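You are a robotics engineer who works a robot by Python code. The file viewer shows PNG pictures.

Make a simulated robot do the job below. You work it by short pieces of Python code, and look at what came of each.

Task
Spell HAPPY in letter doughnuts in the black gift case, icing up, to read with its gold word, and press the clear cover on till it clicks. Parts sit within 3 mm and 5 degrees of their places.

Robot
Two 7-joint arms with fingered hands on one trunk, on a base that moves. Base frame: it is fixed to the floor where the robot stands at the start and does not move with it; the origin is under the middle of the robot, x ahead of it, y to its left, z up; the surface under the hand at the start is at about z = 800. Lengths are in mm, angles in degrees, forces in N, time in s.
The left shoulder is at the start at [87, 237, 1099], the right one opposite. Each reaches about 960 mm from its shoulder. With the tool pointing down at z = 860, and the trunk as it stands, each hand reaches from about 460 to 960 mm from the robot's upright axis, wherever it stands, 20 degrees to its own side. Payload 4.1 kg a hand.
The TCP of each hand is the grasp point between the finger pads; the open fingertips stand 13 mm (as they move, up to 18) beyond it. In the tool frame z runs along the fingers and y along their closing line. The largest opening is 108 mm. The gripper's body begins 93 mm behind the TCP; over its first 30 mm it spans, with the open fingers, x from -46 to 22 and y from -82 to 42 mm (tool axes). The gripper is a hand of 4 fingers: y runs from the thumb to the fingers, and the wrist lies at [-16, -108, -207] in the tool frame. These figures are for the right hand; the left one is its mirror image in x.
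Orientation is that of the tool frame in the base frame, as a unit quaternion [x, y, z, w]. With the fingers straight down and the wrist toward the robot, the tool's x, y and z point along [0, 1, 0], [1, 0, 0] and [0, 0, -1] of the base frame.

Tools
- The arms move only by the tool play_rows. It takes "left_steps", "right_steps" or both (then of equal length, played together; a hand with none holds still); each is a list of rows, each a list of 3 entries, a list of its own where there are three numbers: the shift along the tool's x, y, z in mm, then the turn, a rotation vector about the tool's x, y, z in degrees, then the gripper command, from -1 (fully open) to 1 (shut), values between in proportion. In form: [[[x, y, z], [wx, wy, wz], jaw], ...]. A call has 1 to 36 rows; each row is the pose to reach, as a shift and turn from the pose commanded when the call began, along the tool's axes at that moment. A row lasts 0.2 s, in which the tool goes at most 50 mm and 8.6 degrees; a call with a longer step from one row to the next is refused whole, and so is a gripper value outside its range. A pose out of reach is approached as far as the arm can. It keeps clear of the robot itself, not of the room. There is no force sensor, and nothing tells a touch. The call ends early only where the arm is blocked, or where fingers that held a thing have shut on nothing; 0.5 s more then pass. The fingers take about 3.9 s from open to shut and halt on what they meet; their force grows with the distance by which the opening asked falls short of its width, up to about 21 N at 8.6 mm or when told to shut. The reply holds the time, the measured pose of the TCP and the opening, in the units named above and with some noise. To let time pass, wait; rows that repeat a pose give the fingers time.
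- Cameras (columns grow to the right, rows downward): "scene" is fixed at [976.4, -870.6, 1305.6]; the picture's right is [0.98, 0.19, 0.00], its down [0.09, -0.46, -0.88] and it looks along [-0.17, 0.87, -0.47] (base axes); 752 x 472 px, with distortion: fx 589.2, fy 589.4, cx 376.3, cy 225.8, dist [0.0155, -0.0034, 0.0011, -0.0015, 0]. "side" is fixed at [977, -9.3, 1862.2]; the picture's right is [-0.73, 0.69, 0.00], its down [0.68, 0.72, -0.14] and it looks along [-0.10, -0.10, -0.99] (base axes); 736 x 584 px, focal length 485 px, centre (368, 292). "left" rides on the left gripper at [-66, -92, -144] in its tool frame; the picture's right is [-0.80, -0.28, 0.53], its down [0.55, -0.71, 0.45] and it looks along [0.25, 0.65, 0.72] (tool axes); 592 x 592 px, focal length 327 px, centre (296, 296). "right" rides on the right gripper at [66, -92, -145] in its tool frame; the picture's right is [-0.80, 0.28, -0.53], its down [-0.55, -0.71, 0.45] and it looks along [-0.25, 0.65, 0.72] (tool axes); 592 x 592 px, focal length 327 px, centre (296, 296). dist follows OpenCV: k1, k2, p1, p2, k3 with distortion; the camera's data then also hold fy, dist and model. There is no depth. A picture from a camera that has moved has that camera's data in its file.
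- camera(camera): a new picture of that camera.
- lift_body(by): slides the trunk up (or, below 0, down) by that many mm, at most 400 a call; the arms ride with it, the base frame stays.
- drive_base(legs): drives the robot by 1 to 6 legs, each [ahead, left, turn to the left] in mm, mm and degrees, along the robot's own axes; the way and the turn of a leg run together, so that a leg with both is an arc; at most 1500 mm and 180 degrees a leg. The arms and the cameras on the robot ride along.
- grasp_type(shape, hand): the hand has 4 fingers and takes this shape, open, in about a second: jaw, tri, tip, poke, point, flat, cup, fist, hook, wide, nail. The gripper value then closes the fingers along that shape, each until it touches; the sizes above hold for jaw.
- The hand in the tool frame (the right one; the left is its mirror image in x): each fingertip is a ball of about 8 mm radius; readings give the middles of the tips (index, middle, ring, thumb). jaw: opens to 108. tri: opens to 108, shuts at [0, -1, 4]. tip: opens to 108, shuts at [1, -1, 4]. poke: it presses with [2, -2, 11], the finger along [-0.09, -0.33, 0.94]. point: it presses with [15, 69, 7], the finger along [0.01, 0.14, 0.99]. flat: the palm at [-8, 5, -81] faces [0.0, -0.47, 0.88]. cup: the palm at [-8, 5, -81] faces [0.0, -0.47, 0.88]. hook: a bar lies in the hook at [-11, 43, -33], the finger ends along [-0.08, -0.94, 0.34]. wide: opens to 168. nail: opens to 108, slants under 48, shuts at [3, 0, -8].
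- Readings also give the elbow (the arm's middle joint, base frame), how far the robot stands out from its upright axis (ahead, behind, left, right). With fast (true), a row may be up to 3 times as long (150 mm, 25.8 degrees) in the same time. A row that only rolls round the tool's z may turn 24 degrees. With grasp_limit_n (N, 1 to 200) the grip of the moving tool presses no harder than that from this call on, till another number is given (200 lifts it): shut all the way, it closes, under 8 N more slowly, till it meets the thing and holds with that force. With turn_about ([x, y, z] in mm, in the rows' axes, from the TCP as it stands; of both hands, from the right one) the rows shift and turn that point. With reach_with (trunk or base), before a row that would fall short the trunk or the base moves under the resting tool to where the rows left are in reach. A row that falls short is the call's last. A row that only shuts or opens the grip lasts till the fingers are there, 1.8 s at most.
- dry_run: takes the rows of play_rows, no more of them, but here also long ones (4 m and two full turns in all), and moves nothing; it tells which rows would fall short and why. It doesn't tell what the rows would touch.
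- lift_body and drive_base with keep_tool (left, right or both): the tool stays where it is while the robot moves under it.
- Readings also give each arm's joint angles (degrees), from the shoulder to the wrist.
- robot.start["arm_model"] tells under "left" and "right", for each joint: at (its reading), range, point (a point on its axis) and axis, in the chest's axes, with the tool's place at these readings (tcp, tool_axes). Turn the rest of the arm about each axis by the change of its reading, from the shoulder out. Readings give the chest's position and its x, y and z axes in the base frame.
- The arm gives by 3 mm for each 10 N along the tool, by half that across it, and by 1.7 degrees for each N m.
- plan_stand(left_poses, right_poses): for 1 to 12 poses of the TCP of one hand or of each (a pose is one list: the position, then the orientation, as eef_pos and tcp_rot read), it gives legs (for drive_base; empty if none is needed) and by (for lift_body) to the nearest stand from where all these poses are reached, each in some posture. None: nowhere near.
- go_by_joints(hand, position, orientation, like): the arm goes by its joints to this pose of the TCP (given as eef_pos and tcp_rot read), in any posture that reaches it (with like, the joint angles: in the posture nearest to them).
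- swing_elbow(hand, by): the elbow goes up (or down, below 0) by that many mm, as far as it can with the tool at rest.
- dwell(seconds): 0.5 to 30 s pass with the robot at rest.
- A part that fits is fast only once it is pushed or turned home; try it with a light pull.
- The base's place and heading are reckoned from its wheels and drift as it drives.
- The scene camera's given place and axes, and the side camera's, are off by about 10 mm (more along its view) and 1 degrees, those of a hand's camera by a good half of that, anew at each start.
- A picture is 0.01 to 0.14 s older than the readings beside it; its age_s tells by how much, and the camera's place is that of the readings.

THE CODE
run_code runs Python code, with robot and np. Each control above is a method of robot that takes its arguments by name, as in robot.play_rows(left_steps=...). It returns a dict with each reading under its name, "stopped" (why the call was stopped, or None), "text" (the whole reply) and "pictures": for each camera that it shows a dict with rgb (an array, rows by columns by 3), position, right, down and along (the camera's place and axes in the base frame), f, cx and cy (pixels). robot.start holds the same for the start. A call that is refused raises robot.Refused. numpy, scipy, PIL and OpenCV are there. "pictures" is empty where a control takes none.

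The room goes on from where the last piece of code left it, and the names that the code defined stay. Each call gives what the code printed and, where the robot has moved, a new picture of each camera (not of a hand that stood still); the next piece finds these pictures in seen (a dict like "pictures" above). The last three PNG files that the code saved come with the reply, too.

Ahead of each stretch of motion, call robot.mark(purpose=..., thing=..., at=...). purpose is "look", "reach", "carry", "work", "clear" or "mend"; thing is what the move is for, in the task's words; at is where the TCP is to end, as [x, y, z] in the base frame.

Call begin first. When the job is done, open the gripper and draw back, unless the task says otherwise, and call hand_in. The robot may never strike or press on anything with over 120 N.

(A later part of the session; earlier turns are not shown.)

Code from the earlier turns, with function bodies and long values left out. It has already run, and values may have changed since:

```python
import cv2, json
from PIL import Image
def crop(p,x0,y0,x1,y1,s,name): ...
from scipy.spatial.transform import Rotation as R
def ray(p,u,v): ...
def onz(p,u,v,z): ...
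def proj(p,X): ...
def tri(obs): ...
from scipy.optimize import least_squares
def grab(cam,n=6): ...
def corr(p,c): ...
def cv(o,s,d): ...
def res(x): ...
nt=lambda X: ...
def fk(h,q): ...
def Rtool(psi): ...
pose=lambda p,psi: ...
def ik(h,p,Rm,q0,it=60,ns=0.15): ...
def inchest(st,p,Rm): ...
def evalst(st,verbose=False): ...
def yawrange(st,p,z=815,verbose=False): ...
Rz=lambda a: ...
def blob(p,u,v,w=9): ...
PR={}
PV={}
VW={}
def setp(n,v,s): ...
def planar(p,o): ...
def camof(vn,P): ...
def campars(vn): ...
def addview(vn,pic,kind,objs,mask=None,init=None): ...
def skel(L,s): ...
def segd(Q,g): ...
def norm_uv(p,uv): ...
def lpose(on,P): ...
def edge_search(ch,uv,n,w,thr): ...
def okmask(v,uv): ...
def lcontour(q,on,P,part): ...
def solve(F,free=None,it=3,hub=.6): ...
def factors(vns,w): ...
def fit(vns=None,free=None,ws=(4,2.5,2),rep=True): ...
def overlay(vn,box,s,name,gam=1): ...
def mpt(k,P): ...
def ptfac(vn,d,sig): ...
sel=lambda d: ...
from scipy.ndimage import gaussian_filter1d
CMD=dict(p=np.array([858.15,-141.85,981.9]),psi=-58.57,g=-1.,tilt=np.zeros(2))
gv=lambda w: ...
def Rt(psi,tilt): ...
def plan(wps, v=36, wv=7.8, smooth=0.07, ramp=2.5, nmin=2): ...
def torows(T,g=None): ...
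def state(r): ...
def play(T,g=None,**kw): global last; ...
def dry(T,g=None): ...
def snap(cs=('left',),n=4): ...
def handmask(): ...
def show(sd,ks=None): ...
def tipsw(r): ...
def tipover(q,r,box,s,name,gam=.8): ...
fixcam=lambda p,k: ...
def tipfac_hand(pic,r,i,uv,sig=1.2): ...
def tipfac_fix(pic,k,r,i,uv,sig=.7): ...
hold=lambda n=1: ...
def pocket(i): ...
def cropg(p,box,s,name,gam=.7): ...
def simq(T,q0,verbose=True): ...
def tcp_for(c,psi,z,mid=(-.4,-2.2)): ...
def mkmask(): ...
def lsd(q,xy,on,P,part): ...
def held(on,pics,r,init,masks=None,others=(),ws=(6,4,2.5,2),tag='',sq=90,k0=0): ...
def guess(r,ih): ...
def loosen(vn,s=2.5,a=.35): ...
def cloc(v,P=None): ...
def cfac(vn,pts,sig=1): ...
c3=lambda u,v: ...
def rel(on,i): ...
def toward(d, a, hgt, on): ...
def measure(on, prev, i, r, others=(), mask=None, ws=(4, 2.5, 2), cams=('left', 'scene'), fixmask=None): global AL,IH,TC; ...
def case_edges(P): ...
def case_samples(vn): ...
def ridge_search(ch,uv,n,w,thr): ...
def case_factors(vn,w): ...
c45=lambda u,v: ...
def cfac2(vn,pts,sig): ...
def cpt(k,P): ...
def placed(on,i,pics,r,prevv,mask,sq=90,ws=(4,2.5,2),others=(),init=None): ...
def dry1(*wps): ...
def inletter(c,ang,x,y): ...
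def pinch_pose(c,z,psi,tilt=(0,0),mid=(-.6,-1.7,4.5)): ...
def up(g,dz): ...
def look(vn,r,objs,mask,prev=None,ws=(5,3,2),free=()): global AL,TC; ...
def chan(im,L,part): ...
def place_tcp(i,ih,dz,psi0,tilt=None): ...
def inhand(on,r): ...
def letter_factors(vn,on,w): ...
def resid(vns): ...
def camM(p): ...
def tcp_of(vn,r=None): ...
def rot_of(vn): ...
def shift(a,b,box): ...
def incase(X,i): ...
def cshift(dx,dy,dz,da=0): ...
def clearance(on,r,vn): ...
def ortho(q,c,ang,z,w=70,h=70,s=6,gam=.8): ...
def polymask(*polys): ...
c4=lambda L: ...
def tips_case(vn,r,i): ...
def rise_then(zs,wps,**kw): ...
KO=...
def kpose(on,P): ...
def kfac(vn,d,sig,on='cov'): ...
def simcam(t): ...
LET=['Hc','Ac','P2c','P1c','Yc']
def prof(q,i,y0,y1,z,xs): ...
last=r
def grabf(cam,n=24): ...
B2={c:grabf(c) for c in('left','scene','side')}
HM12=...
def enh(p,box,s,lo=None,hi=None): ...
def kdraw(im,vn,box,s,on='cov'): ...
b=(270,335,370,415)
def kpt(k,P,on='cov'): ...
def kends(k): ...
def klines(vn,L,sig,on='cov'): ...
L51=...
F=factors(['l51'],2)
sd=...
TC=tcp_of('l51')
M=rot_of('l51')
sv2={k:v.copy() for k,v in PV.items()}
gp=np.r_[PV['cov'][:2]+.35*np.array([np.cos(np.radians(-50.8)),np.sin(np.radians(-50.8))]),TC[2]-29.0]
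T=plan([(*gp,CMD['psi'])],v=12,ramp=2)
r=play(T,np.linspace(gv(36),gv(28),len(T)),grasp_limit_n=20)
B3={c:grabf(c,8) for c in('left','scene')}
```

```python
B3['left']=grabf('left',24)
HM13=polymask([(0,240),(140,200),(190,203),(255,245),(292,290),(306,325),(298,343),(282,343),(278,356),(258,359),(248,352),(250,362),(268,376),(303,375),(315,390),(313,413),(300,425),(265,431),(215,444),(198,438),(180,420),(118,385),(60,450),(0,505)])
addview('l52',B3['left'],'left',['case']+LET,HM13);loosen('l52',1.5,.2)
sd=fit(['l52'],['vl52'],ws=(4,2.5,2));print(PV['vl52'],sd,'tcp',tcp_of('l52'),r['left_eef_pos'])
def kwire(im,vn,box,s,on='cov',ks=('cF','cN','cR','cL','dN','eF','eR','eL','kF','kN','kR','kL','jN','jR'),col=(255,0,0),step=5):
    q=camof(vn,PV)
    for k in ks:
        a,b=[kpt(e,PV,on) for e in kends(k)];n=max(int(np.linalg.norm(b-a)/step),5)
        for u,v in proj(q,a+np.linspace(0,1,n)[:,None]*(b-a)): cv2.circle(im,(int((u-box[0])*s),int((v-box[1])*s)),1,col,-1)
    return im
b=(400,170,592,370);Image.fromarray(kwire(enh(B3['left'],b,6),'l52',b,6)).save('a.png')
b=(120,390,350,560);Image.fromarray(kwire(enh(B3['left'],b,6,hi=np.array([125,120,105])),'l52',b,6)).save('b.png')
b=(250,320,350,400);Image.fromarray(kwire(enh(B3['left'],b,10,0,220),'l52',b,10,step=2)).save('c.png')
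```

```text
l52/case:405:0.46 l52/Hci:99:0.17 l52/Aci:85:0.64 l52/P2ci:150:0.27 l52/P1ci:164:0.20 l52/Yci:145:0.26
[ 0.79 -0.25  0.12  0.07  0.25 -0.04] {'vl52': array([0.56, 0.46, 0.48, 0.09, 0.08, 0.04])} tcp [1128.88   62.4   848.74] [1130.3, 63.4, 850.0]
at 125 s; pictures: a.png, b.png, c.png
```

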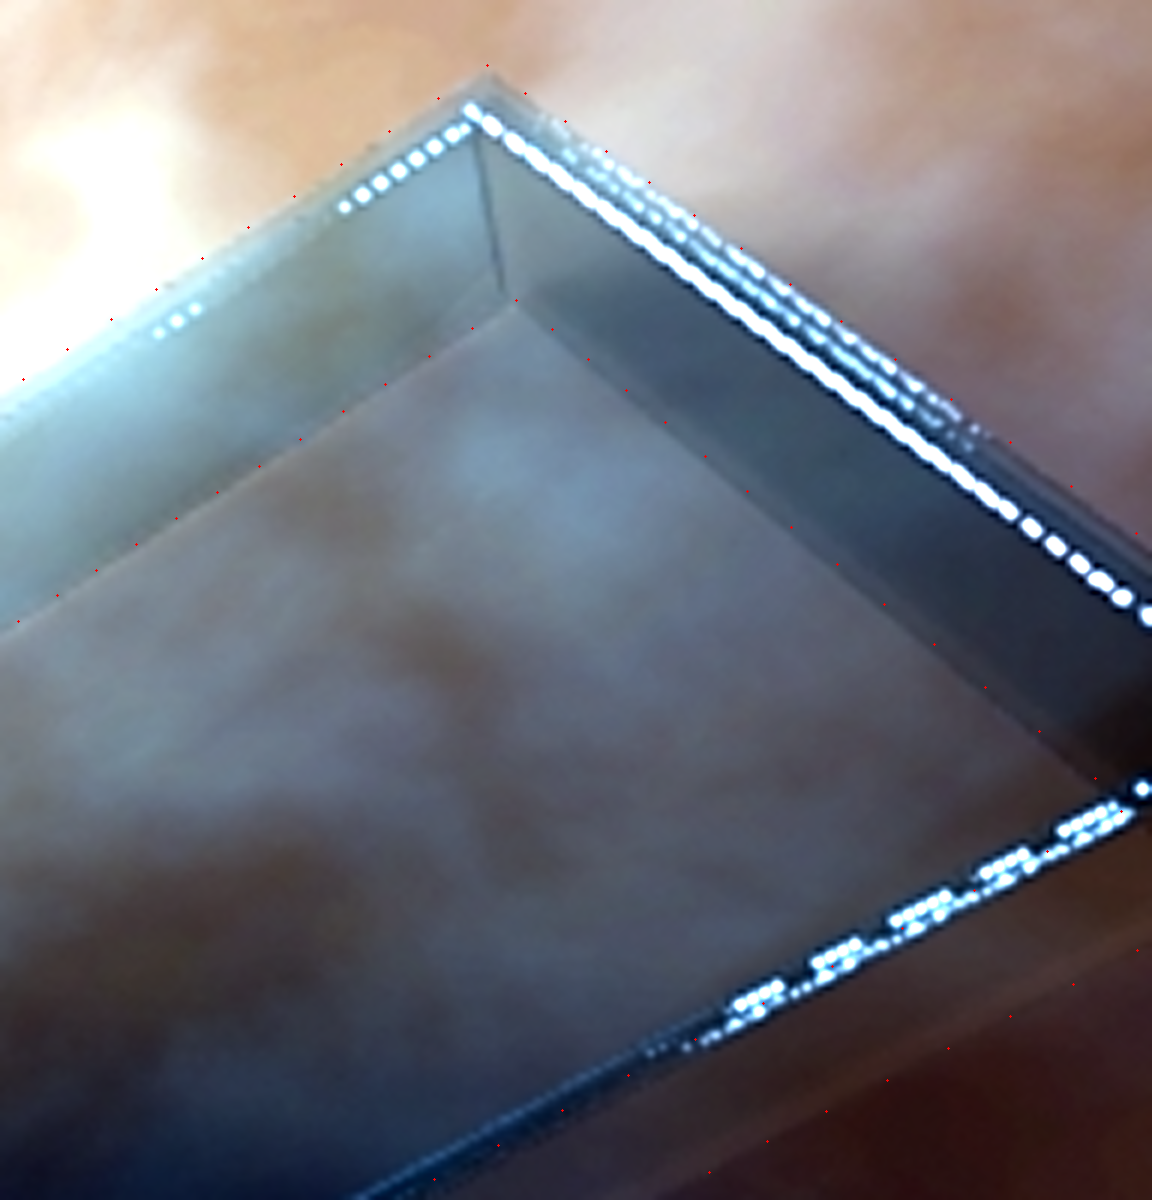

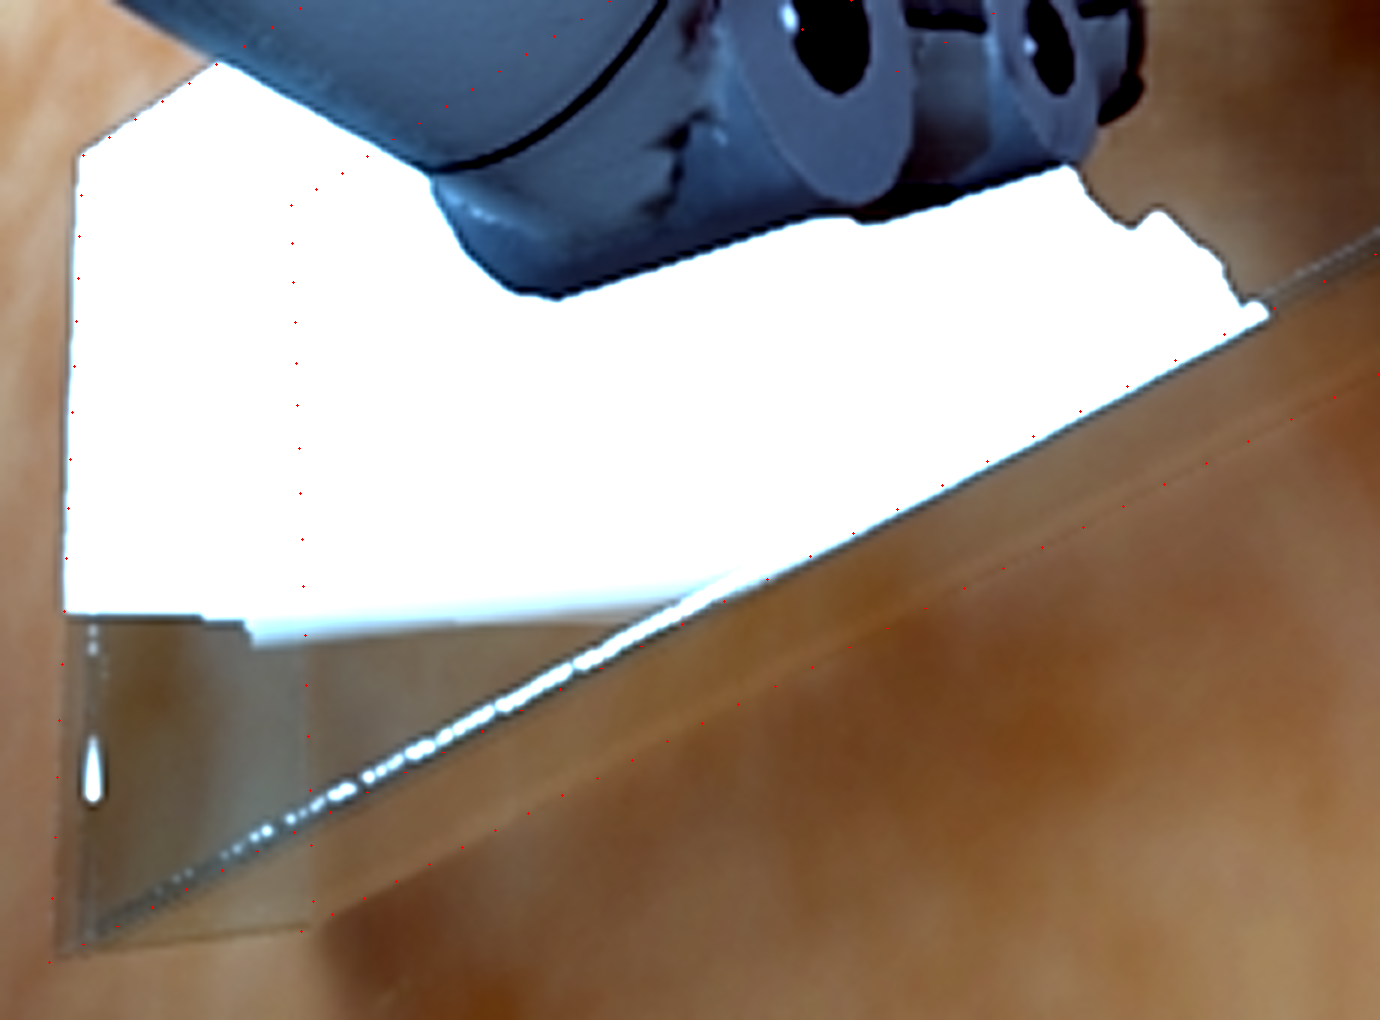

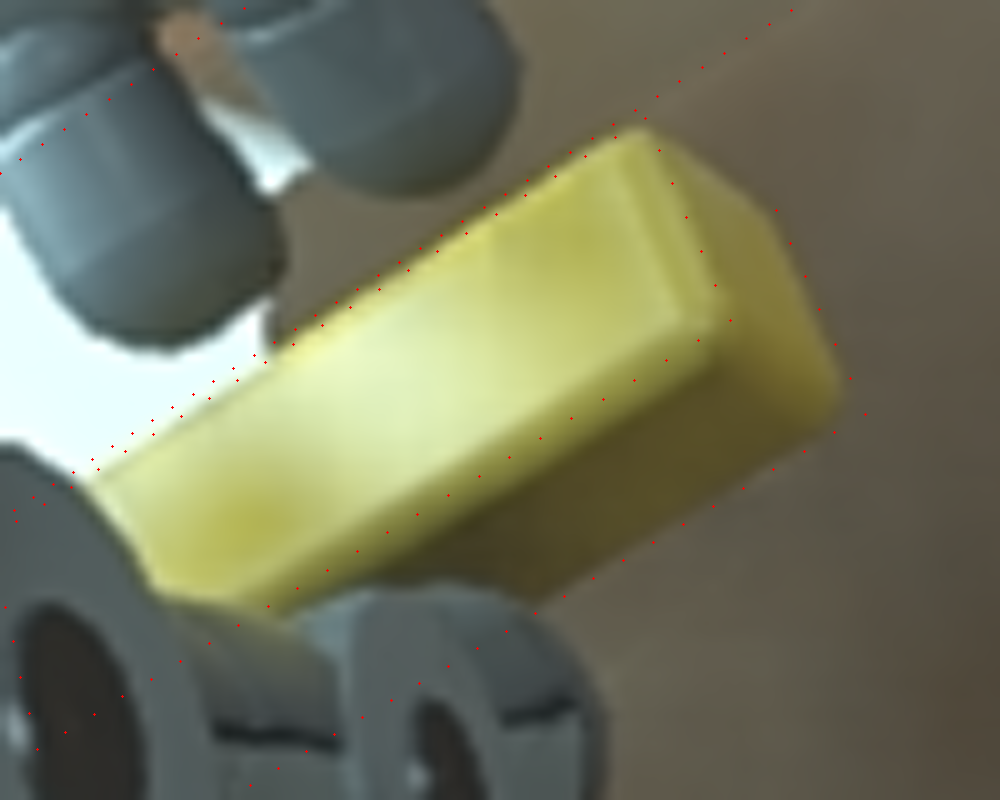

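```python
T=hold(2);T[:,2]-=1.8
r=play(T,[gv(23),1.0],grasp_limit_n=20)
B4={'left':grabf('left',24),'scene':grabf('scene',12)}
addview('l53',B4['left'],'left',['case']+LET,HM13);loosen('l53',1.5,.2)
sd=fit(['l53'],['vl53'],ws=(4,2.5,2));print(PV['vl53'],'tcp',tcp_of('l53'),r['left_eef_pos'])
b=(400,170,592,370);Image.fromarray(kwire(enh(B4['left'],b,5),'l53',b,5)).save('a.png')
b=(120,300,350,560);Image.fromarray(kwire(enh(B4['left'],b,5,0,200),'l53',b,5)).save('b.png')
crop(B4['scene'],470,160,670,290,6,'c.png')
```

```text
t 126.8 stopped None | pos [1129.6, 63.4, 848.8] err [0.6  0.48 1.97] psi -51.0 roterr [-0.18 -0.19  0.49]
  w 8.6 tips [[-9.6, 8.9, 3.7], [12.0, 8.8, 3.6], [27.1, -7.3, -66.4], [0.7, -16.7, 3.4]] q [79.8, 113.0, -112.5, 126.8, 43.6, -29.6, 67.9] elbow [969.7, 448.5, 1212.0] chest z 1090.4
l53/case:402:0.45 l53/Hci:95:0.22 l53/Aci:87:0.65 l53/P2ci:153:0.29 l53/P1ci:162:0.21 l53/Yci:144:0.29
[ 0.99  0.11  1.14 -0.01  0.21 -0.12] tcp [1128.67   62.49  847.58] [1129.6, 63.4, 848.8]
at 127 s; pictures: scene, left, side, a.png, b.png, c.png
```

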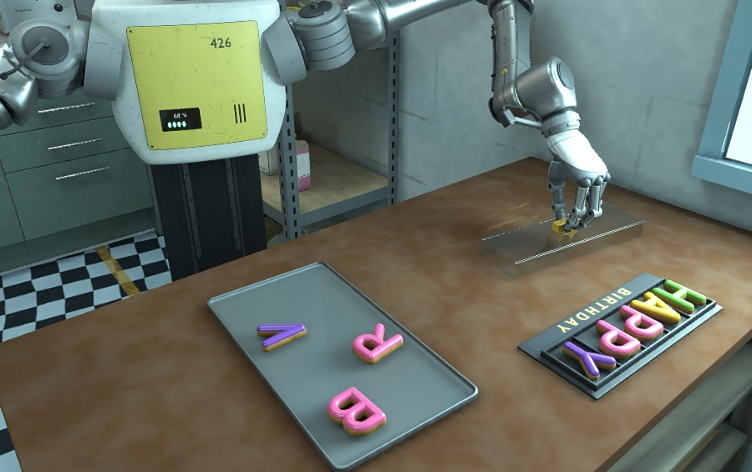

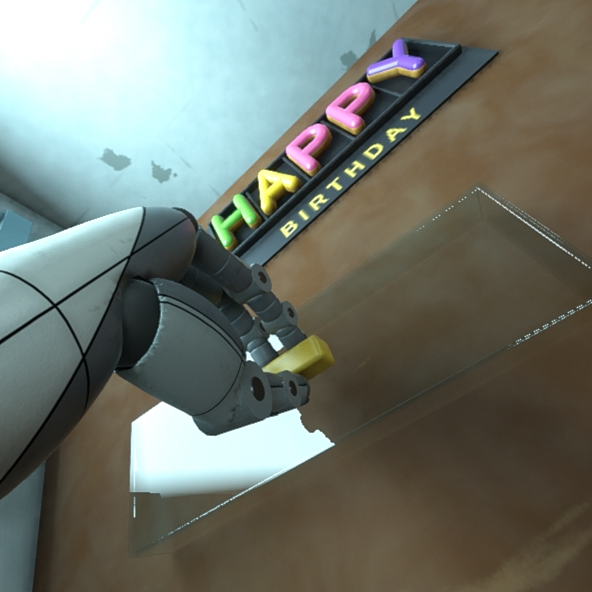

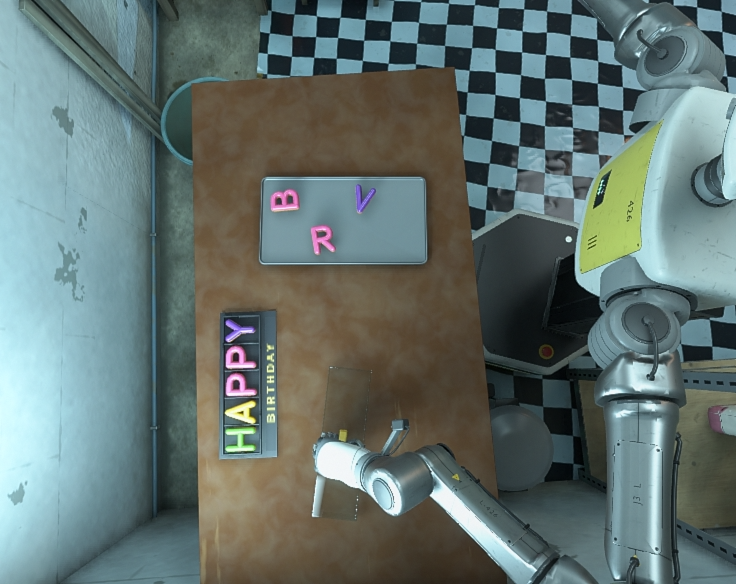

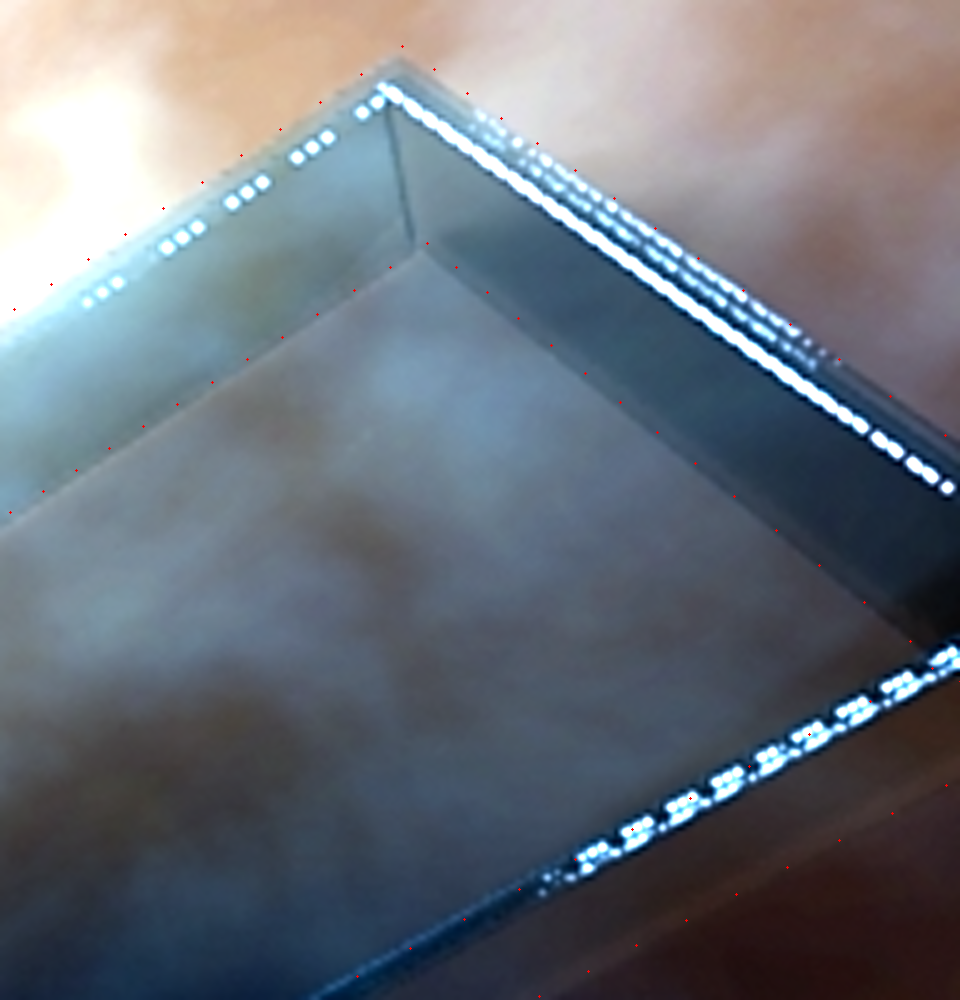

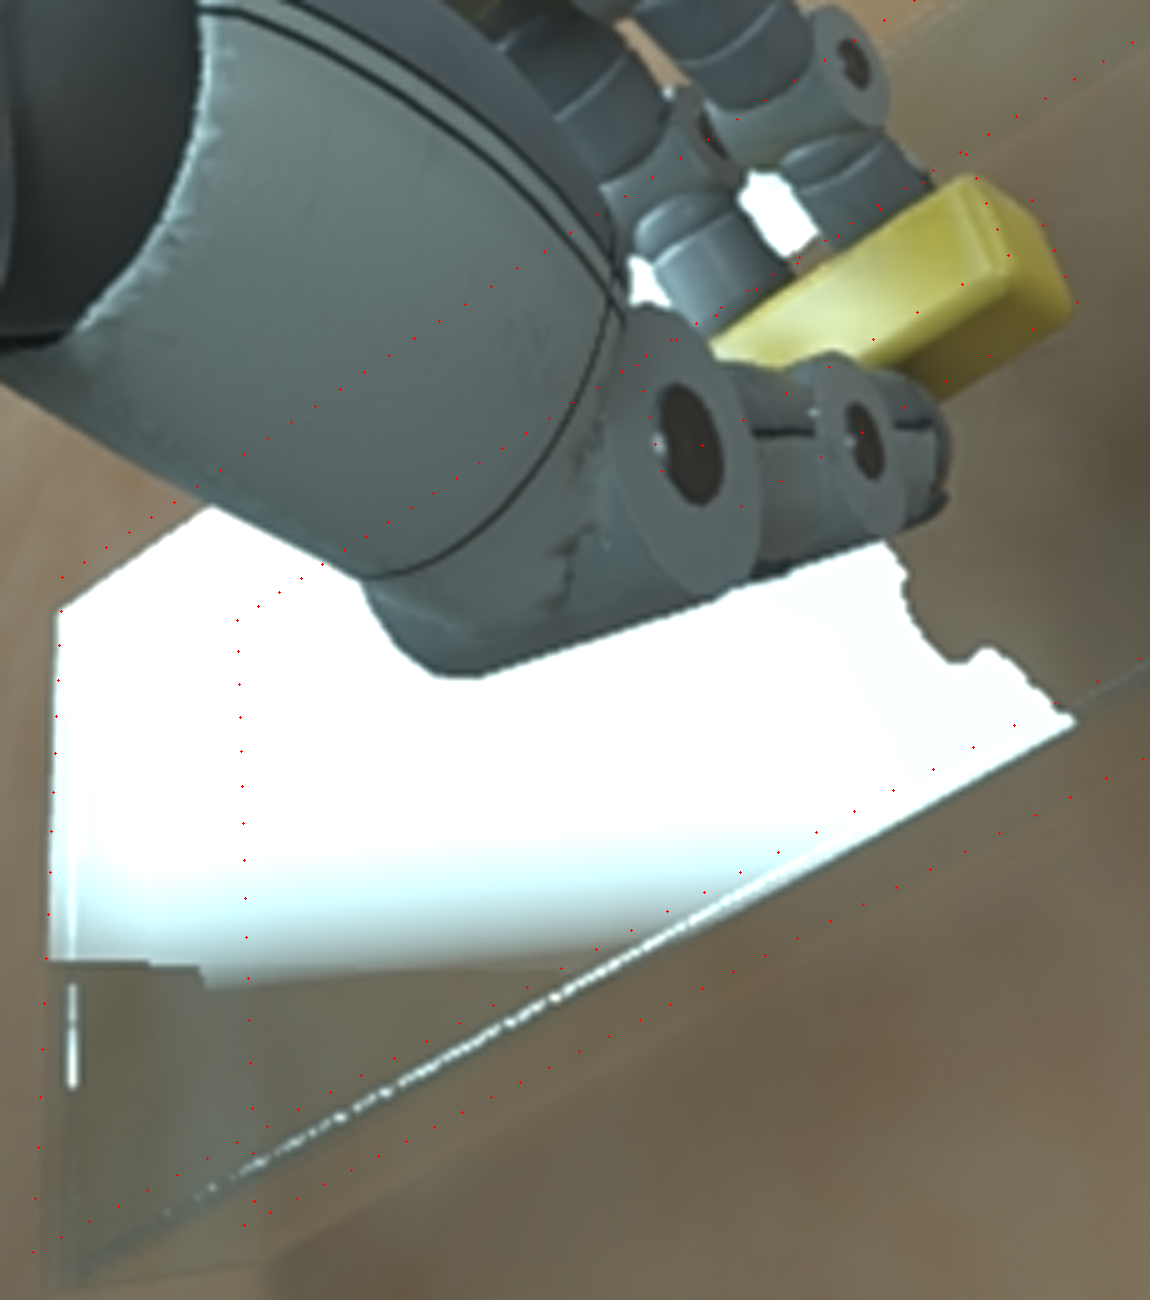

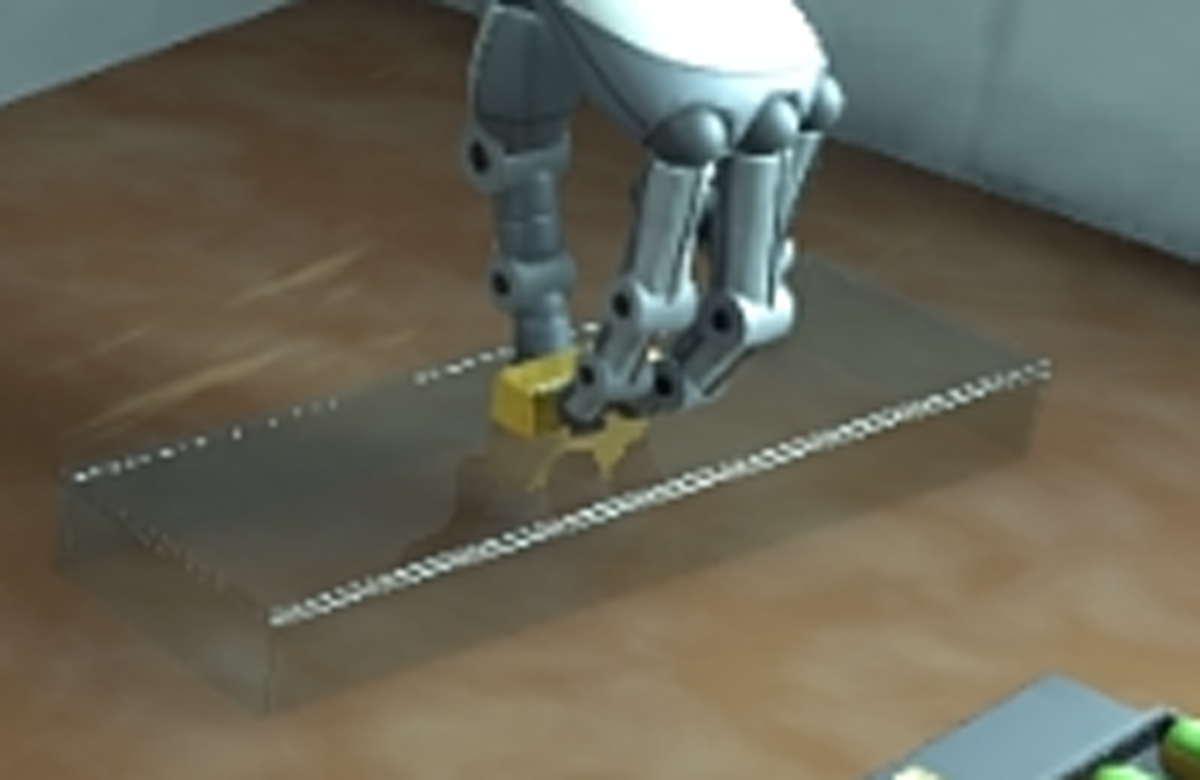

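```python
def kstrip(vn,k,on='cov',w=10,step=.5,dt=.25):
    q=camof(vn,PV);a,b=[kpt(e,PV,on) for e in kends(k)];n=int(np.linalg.norm(b-a)/step);ts=(np.arange(n)+.5)/n
    uv=proj(q,a+ts[:,None]*(b-a));d=uv[-1]-uv[0];d/=np.linalg.norm(d);nn=np.array([-d[1],d[0]])
    t,M=kpose(on,PV);o=M@{'F':[0,1,0],'N':[0,-1,0],'R':[1,0,0],'L':[-1,0,0]}[k[1]];m=(a+b)/2
    if (proj(q,m+o)-proj(q,m))[0]@nn<0: nn=-nn
    ss=np.arange(-w,w+.01,dt);pts=uv[:,None]+ss[None,:,None]*nn
    im=VW[vn]['pic'].get('rgbf',VW[vn]['pic']['rgb']).astype(np.float32)
    S=cv2.remap(im,(pts[...,0]-.5).astype(np.float32),(pts[...,1]-.5).astype(np.float32),cv2.INTER_CUBIC,borderMode=cv2.BORDER_REPLICATE)
    ok=okmask(VW[vn],uv+3*nn)&okmask(VW[vn],uv-3*nn)
    return S,ok,uv,nn,ss
def strips(vn,on='cov',ks=('cF','cN','dN','eF','cR','cL','eR','eL'),name='a.png',w=10,marks=None):
    out=[]
    for k in ks:
        S,ok,uv,nn,ss=kstrip(vn,k,on,w);S=np.log(np.clip(S,5,255));S=gaussian_filter1d(S,1.5,axis=0);S=S-np.median(S,axis=1,keepdims=True)
        im=(np.clip(.5+np.tanh(S*5)*.5,0,1)*255).astype(np.uint8);im[~ok]=0
        im=cv2.resize(im,(162,800),interpolation=cv2.INTER_LINEAR);im[::10,81]=(255,0,0)
        if marks and k in marks:
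            for p in marks[k]:
                i=np.argmin(np.linalg.norm(uv-p,axis=1));cv2.circle(im,(int(81+((p-uv[i])@nn)*80/w),int((i+.5)/len(uv)*800)),2,(0,255,0),-1)
        cv2.putText(im,k,(3,15),0,.6,(255,255,0),2);out+=[im,np.full((800,4,3),255,np.uint8)]
    Image.fromarray(np.hstack(out)).save(name)
strips('l51',name='a.png');strips('l52',name='b.png');strips('l53',name='c.png')
```

```text
at 127 s; pictures: a.png, b.png, c.png
```

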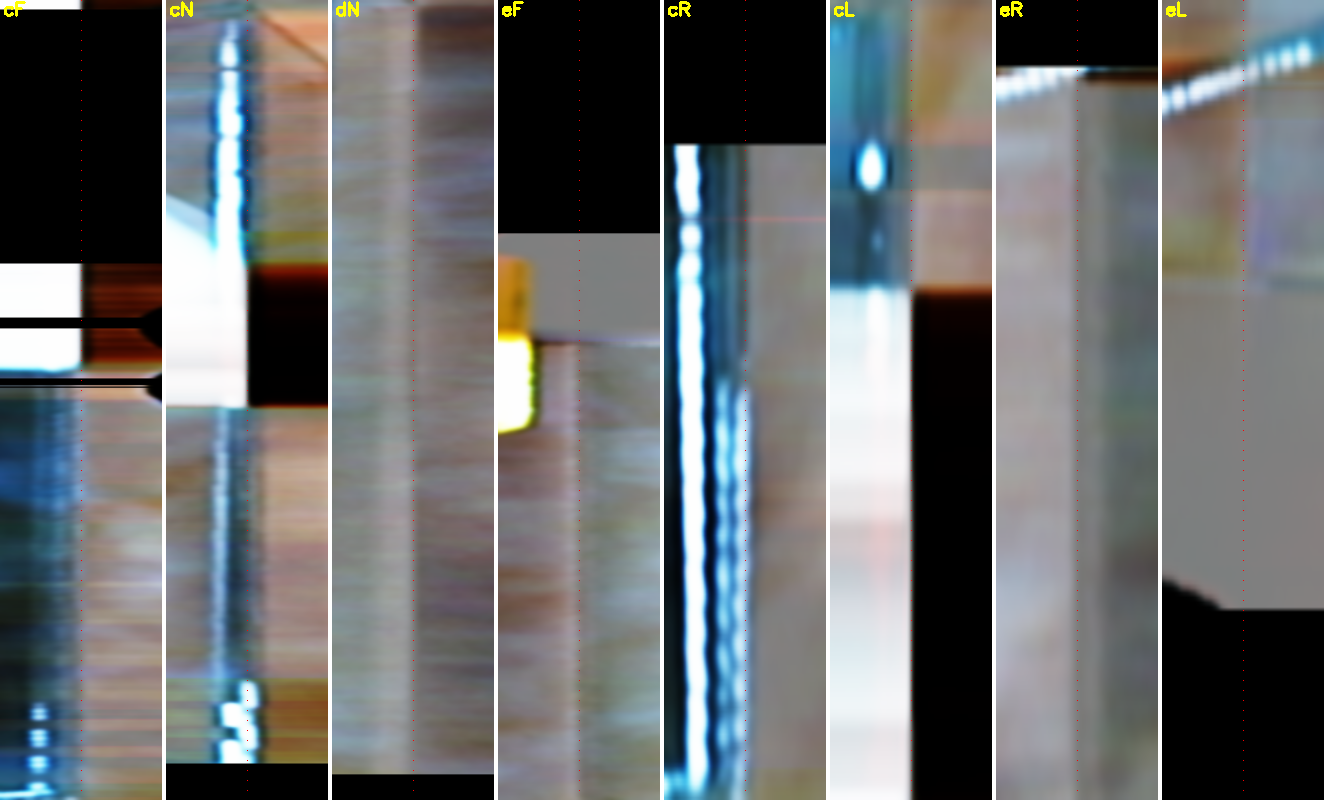

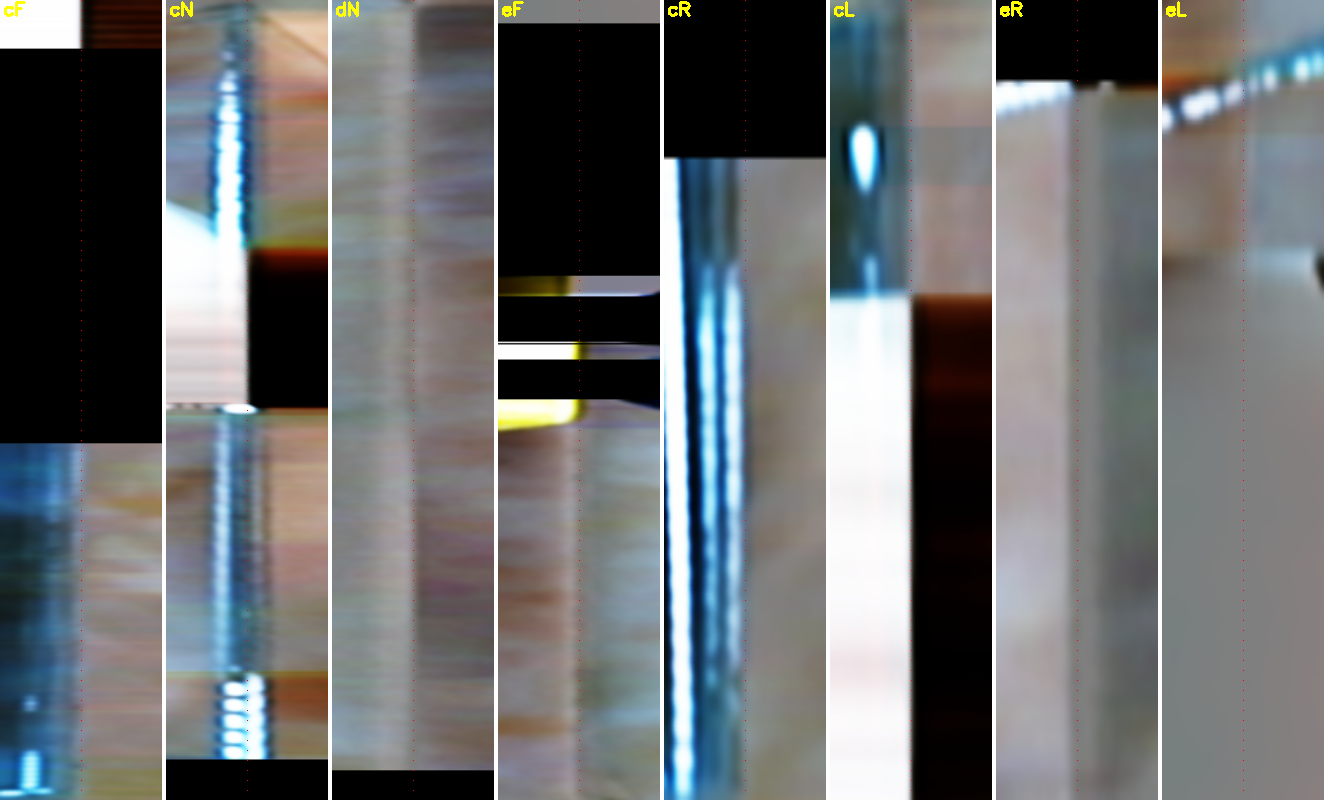

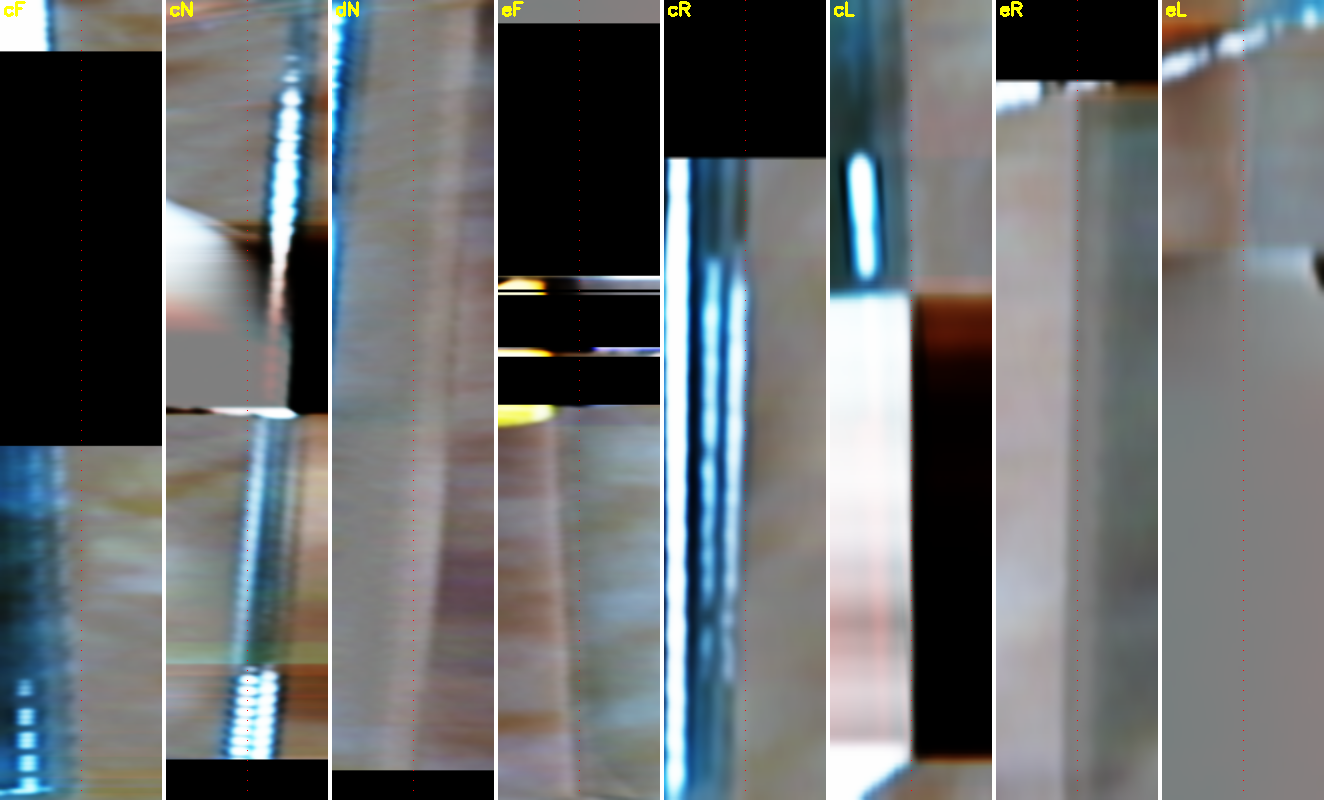

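```python
KCH={'cF':(-1,0,1),'cR':(-1,0,1),'cL':(-1,0,1),'dN':(.5,.5,0),'eF':(1,0,0),'eR':(.5,.5,0),'eL':(1,0,-1),'dR':(.5,.5,0),'eN':(-1,0,0)}
def kedges(vn,on,w,ks=('cF','cR','cL','dN','eF','eR','eL'),seg=24,thr=.006):
    L={}
    for k in ks:
        S,ok,uv,nn,ss=kstrip(vn,k,on,w+.5);c=np.log(np.clip(S,5,255))@np.array(KCH[k],float);g=c[:,:-4]-c[:,4:];tt=ss[2:-2];pts=[]
        glare=S[...,2].max(1)>200
        if k[0]!='c': ok=ok&~glare
        else:
            lum=S[...,1]/600;g[glare]=(lum[:,:-4]-lum[:,4:])[glare]
        for i in range(10,len(uv)-10-seg+1,seg//2):
            if not ok[i:i+seg].all(): continue
            m=np.median(g[i:i+seg],0);j=m.argmax()
            if j in(0,len(m)-1) or m[j]<thr: continue
            wt=np.clip(m-.5*m[j],0,None)*(np.abs(tt-tt[j])<1.3);pts.append(uv[i:i+seg].mean(0)+nn*(wt@tt)/wt.sum())
        if pts: L[k]=np.array(pts)
    return L
PR['cov'][0][3]=802.7;PR['cov'][1][3]=.3
KS=('cF','cR','cL','dN','eF','eR','eL','dR','eN')
for it in range(2):
    Ls={vn:kedges(vn,'cov',1.8,KS) for vn in('l51','l52')}
    sd=solve(factors(['l51','l52'],2)+[klines(vn,Ls[vn],.5) for vn in Ls]+[kfac('sc0',KO['scene'],2),kfac('si0',KO['side'],2)],['cov','kdim','vl51','vl52'],it=5,hub=1)
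print(PV['cov'],PV['kdim'],sd['kdim'],PV['vl51'],PV['vl52'],tcp_of('l52'))
for vn in Ls: print({k:np.round([np.median(klines(vn,{k:v},1)[0](PV)),np.std(klines(vn,{k:v},1)[0](PV))],2).tolist() for k,v in Ls[vn].items()})
strips('l52',marks=Ls['l52'],ks=KS,name='a.png')
def kfit(vn,on,ws=(4,2.5,1.8),ks=('cF','cR','cL','dN','eF','eR','eL'),extra=(),free=()):
    for w in ws:
        L=kedges(vn,on,w,ks);sd=solve([klines(vn,L,.5,on)]+list(extra),[on]+list(free),it=5,hub=w/1.8)
    rs=klines(vn,L,1,on)[0](PV);print(on,PV[on],'sd',sd[on],'n',len(rs),'med',np.median(np.abs(rs)).round(2));return L
setp('cov53',PV['cov']+[-2.5,3,1,0,0,0],[5,5,3,3,3,3])
PV['vl53']=PV['vl52'].copy();fit(['l53'],['vl53'],ws=(2,))
L=kfit('l53','cov53');strips('l53','cov53',marks=L,name='b.png')
def kinhand(vn,on):
    t,M=kpose(on,PV);Mt=rot_of(vn);return Mt.T@(t-tcp_of(vn)),Mt.T@M
print(kinhand('l53','cov53'))
```

```text
[1128.41   63.55  -50.83  802.6    -0.     -0.  ] [147.99  44.67  31.7   24.98   8.24  16.42   2.9    0.76] [0.36 0.19 0.26 1.22 1.08 1.61 0.17 0.17] [-0.01  1.19 -0.09 -0.03  0.14  0.02] [ 0.94 -0.48  0.07  0.04  0.23 -0.06] [1128.76   62.29  848.8 ]
{'cF': [-0.04, 0.45], 'cR': [0.0, 0.71], 'cL': [0.07, 0.36], 'dN': [0.07, 0.36], 'eF': [0.04, 0.04], 'eR': [-0.12, 0.04], 'eL': [-0.14, 0.06], 'dR': [0.21, 0.07], 'eN': [-0.04, 0.15]}
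{'cF': [-0.1, 0.2], 'cR': [0.01, 0.16], 'cL': [0.14, 0.36], 'dN': [-0.14, 0.48], 'eF': [0.02, 0.04], 'eR': [-0.07, 0.06], 'eL': [0.01, 0.06], 'dR': [0.05, 0.11], 'eN': [0.08, 0.13]}
l53/case:381:0.38 l53/Hci:92:0.15 l53/Aci:58:0.34 l53/P2ci:146:0.24 l53/P1ci:143:0.17 l53/Yci:102:0.11
cov53 [1126.62   65.91  -49.97  803.32   -0.35   -0.08] sd [0.08 0.13 0.05 0.11 0.17 0.09] n 122 med 0.16
(array([ 0.82, -3.53, 44.92]), array([[-1.  ,  0.02, -0.  ],
       [ 0.02,  1.  ,  0.01],
       [ 0.  ,  0.01, -1.  ]]))
at 127 s; pictures: a.png, b.png
```

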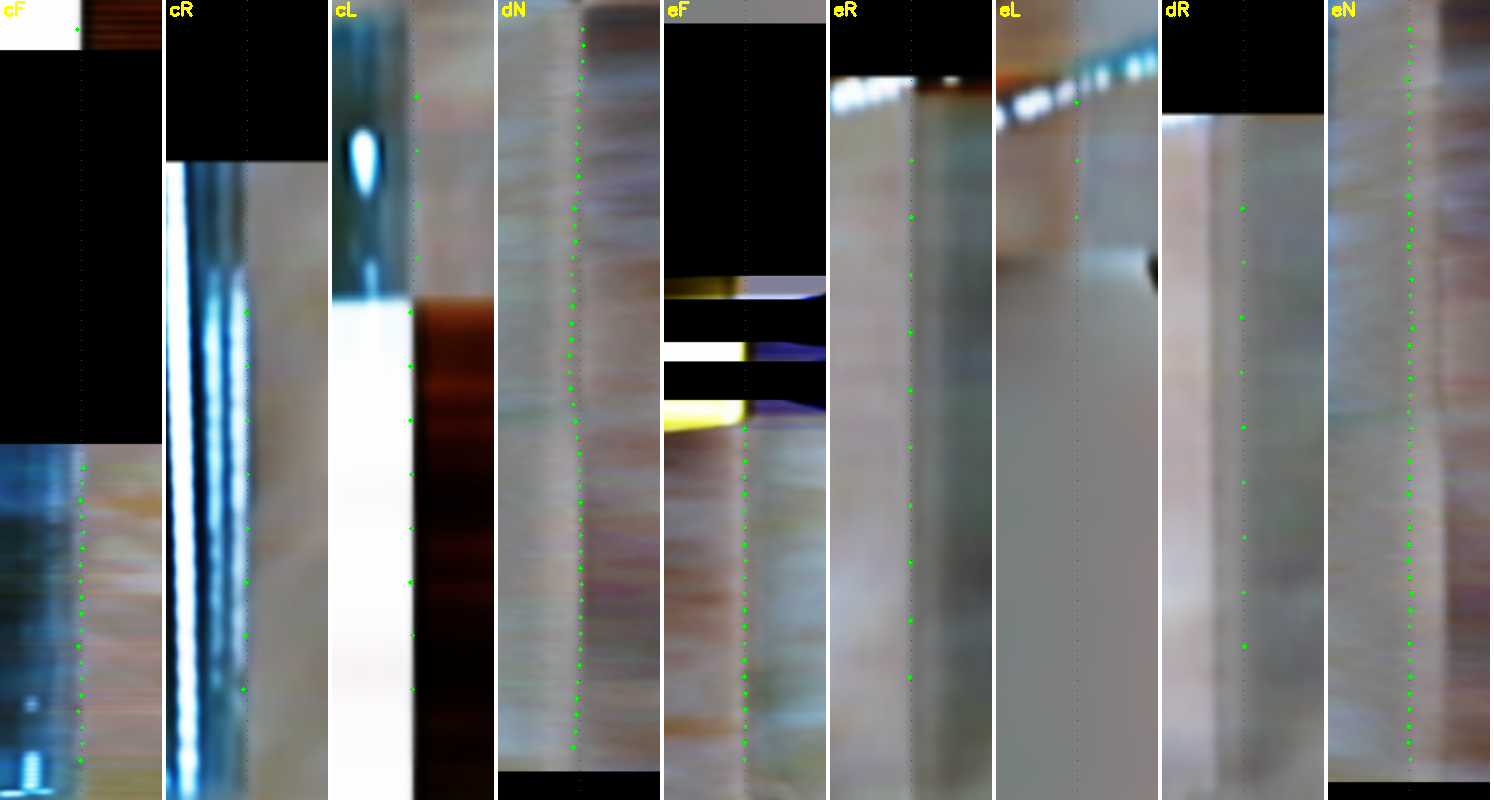

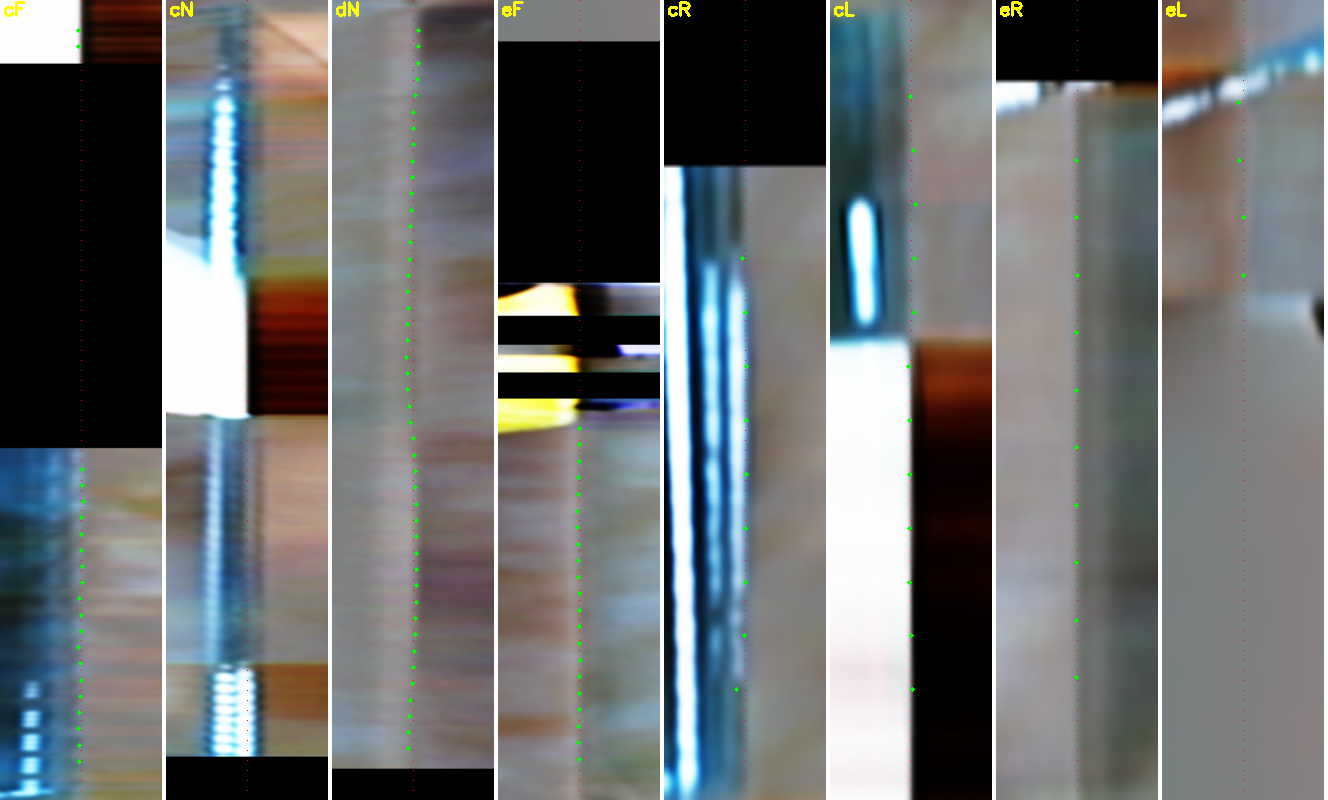

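```python
def cover_target(vn,on,z,dxy=(0,0),da=0,level=True):
    # pose row (for plan) that brings the cover, as seen in vn, to the case centre with its lower edge at z
    ti,Mi=kinhand(vn,on);Mt=rot_of(vn);Mc=Rz(PV['case'][2]+da-90)
    if not level: Mc=Mc@R.from_rotvec(np.radians([*PV[on][4:],0])).as_matrix()
    Mn=Mc@Mi.T;p=np.r_[cloc([*dxy,0])[:2],z]-Mn@ti
    Mcmd=Rt(CMD['psi'],CMD['tilt'])@(Mt.T@Mn)
    s=least_squares(lambda x:R.from_matrix(Rt(x[0],x[1:]).T@Mcmd).as_rotvec()*57.3,[CMD['psi'],0,0]).x
    return (*p,*s)
from scipy.optimize import least_squares
CMD['p']=tcp_of('l53');tg=cover_target('l53','cov53',827,level=False);print(np.round(tg,2))
p=CMD['p']
T0,T1=rise_then([2,8,18],[(p[0]+5,p[1]-18,900,CMD['psi']+.5),(tg[0]-3,tg[1]+10,900,tg[3]),tg],ramp=2.2,v=34)
T=np.vstack([T0,T1]);print(T.round(1));print(simq(T,last['left_joint angles'])[-1].round(0))
robot.mark(purpose='carry',thing='clear cover',at=[round(tg[0],1),round(tg[1],1),850.0])
r=play(T,1.0)
B5={c:grabf(c,24 if c=='left' else 16) for c in('left','scene','side')}
crop(B5['left'],90,140,592,592,2.5,'a.png');crop(B5['scene'],500,220,752,410,5,'b.png')
```

```text
[1203.37 -170.04  871.93  -42.65   -0.05   -0.01]
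[[1128.4   62.8  850.2  -50.5    0.     0. ]
 [1128.4   62.8  856.2  -50.5    0.     0. ]
 [1128.4   62.8  866.2  -50.5    0.     0. ]
 [1129.4   59.2  872.2  -50.4    0.     0. ]
 [1133.1   46.8  888.5  -50.     0.     0. ]
 [1141.5   20.1  899.2  -49.1    0.     0. ]
 [1151.    -9.1  900.   -48.1    0.     0. ]
 [1160.5  -38.2  900.   -47.     0.     0. ]
 [1170.1  -67.3  900.   -46.     0.     0. ]
 [1179.6  -96.4  900.   -44.9   -0.    -0. ]
 [1189.1 -125.6  899.7  -43.9   -0.    -0. ]
 [1198.3 -153.8  893.5  -43.    -0.    -0. ]
 [1202.4 -166.8  878.   -42.7   -0.    -0. ]
 [1203.4 -170.   871.9  -42.7   -0.    -0. ]]
[  85.   78. -104.   95.   63.  -42.   69. 1036.  228. 1182.    0.]
t 130.1 stopped None | pos [1204.6, -171.8, 872.7] err [ 1.23 -1.76  0.77] psi -43.0 roterr [ 0.38 -0.47  0.32]
  w 7.7 tips [[-9.6, 8.9, 3.7], [10.5, 9.3, 3.9], [27.3, -5.1, -71.4], [0.7, -16.7, 3.4]] q [90.0, 78.4, -109.5, 95.1, 64.7, -39.7, 69.4] elbow [1035.7, 226.0, 1192.5] chest z 1089.1
at 130 s; pictures: scene, left, side, a.png, b.png
```

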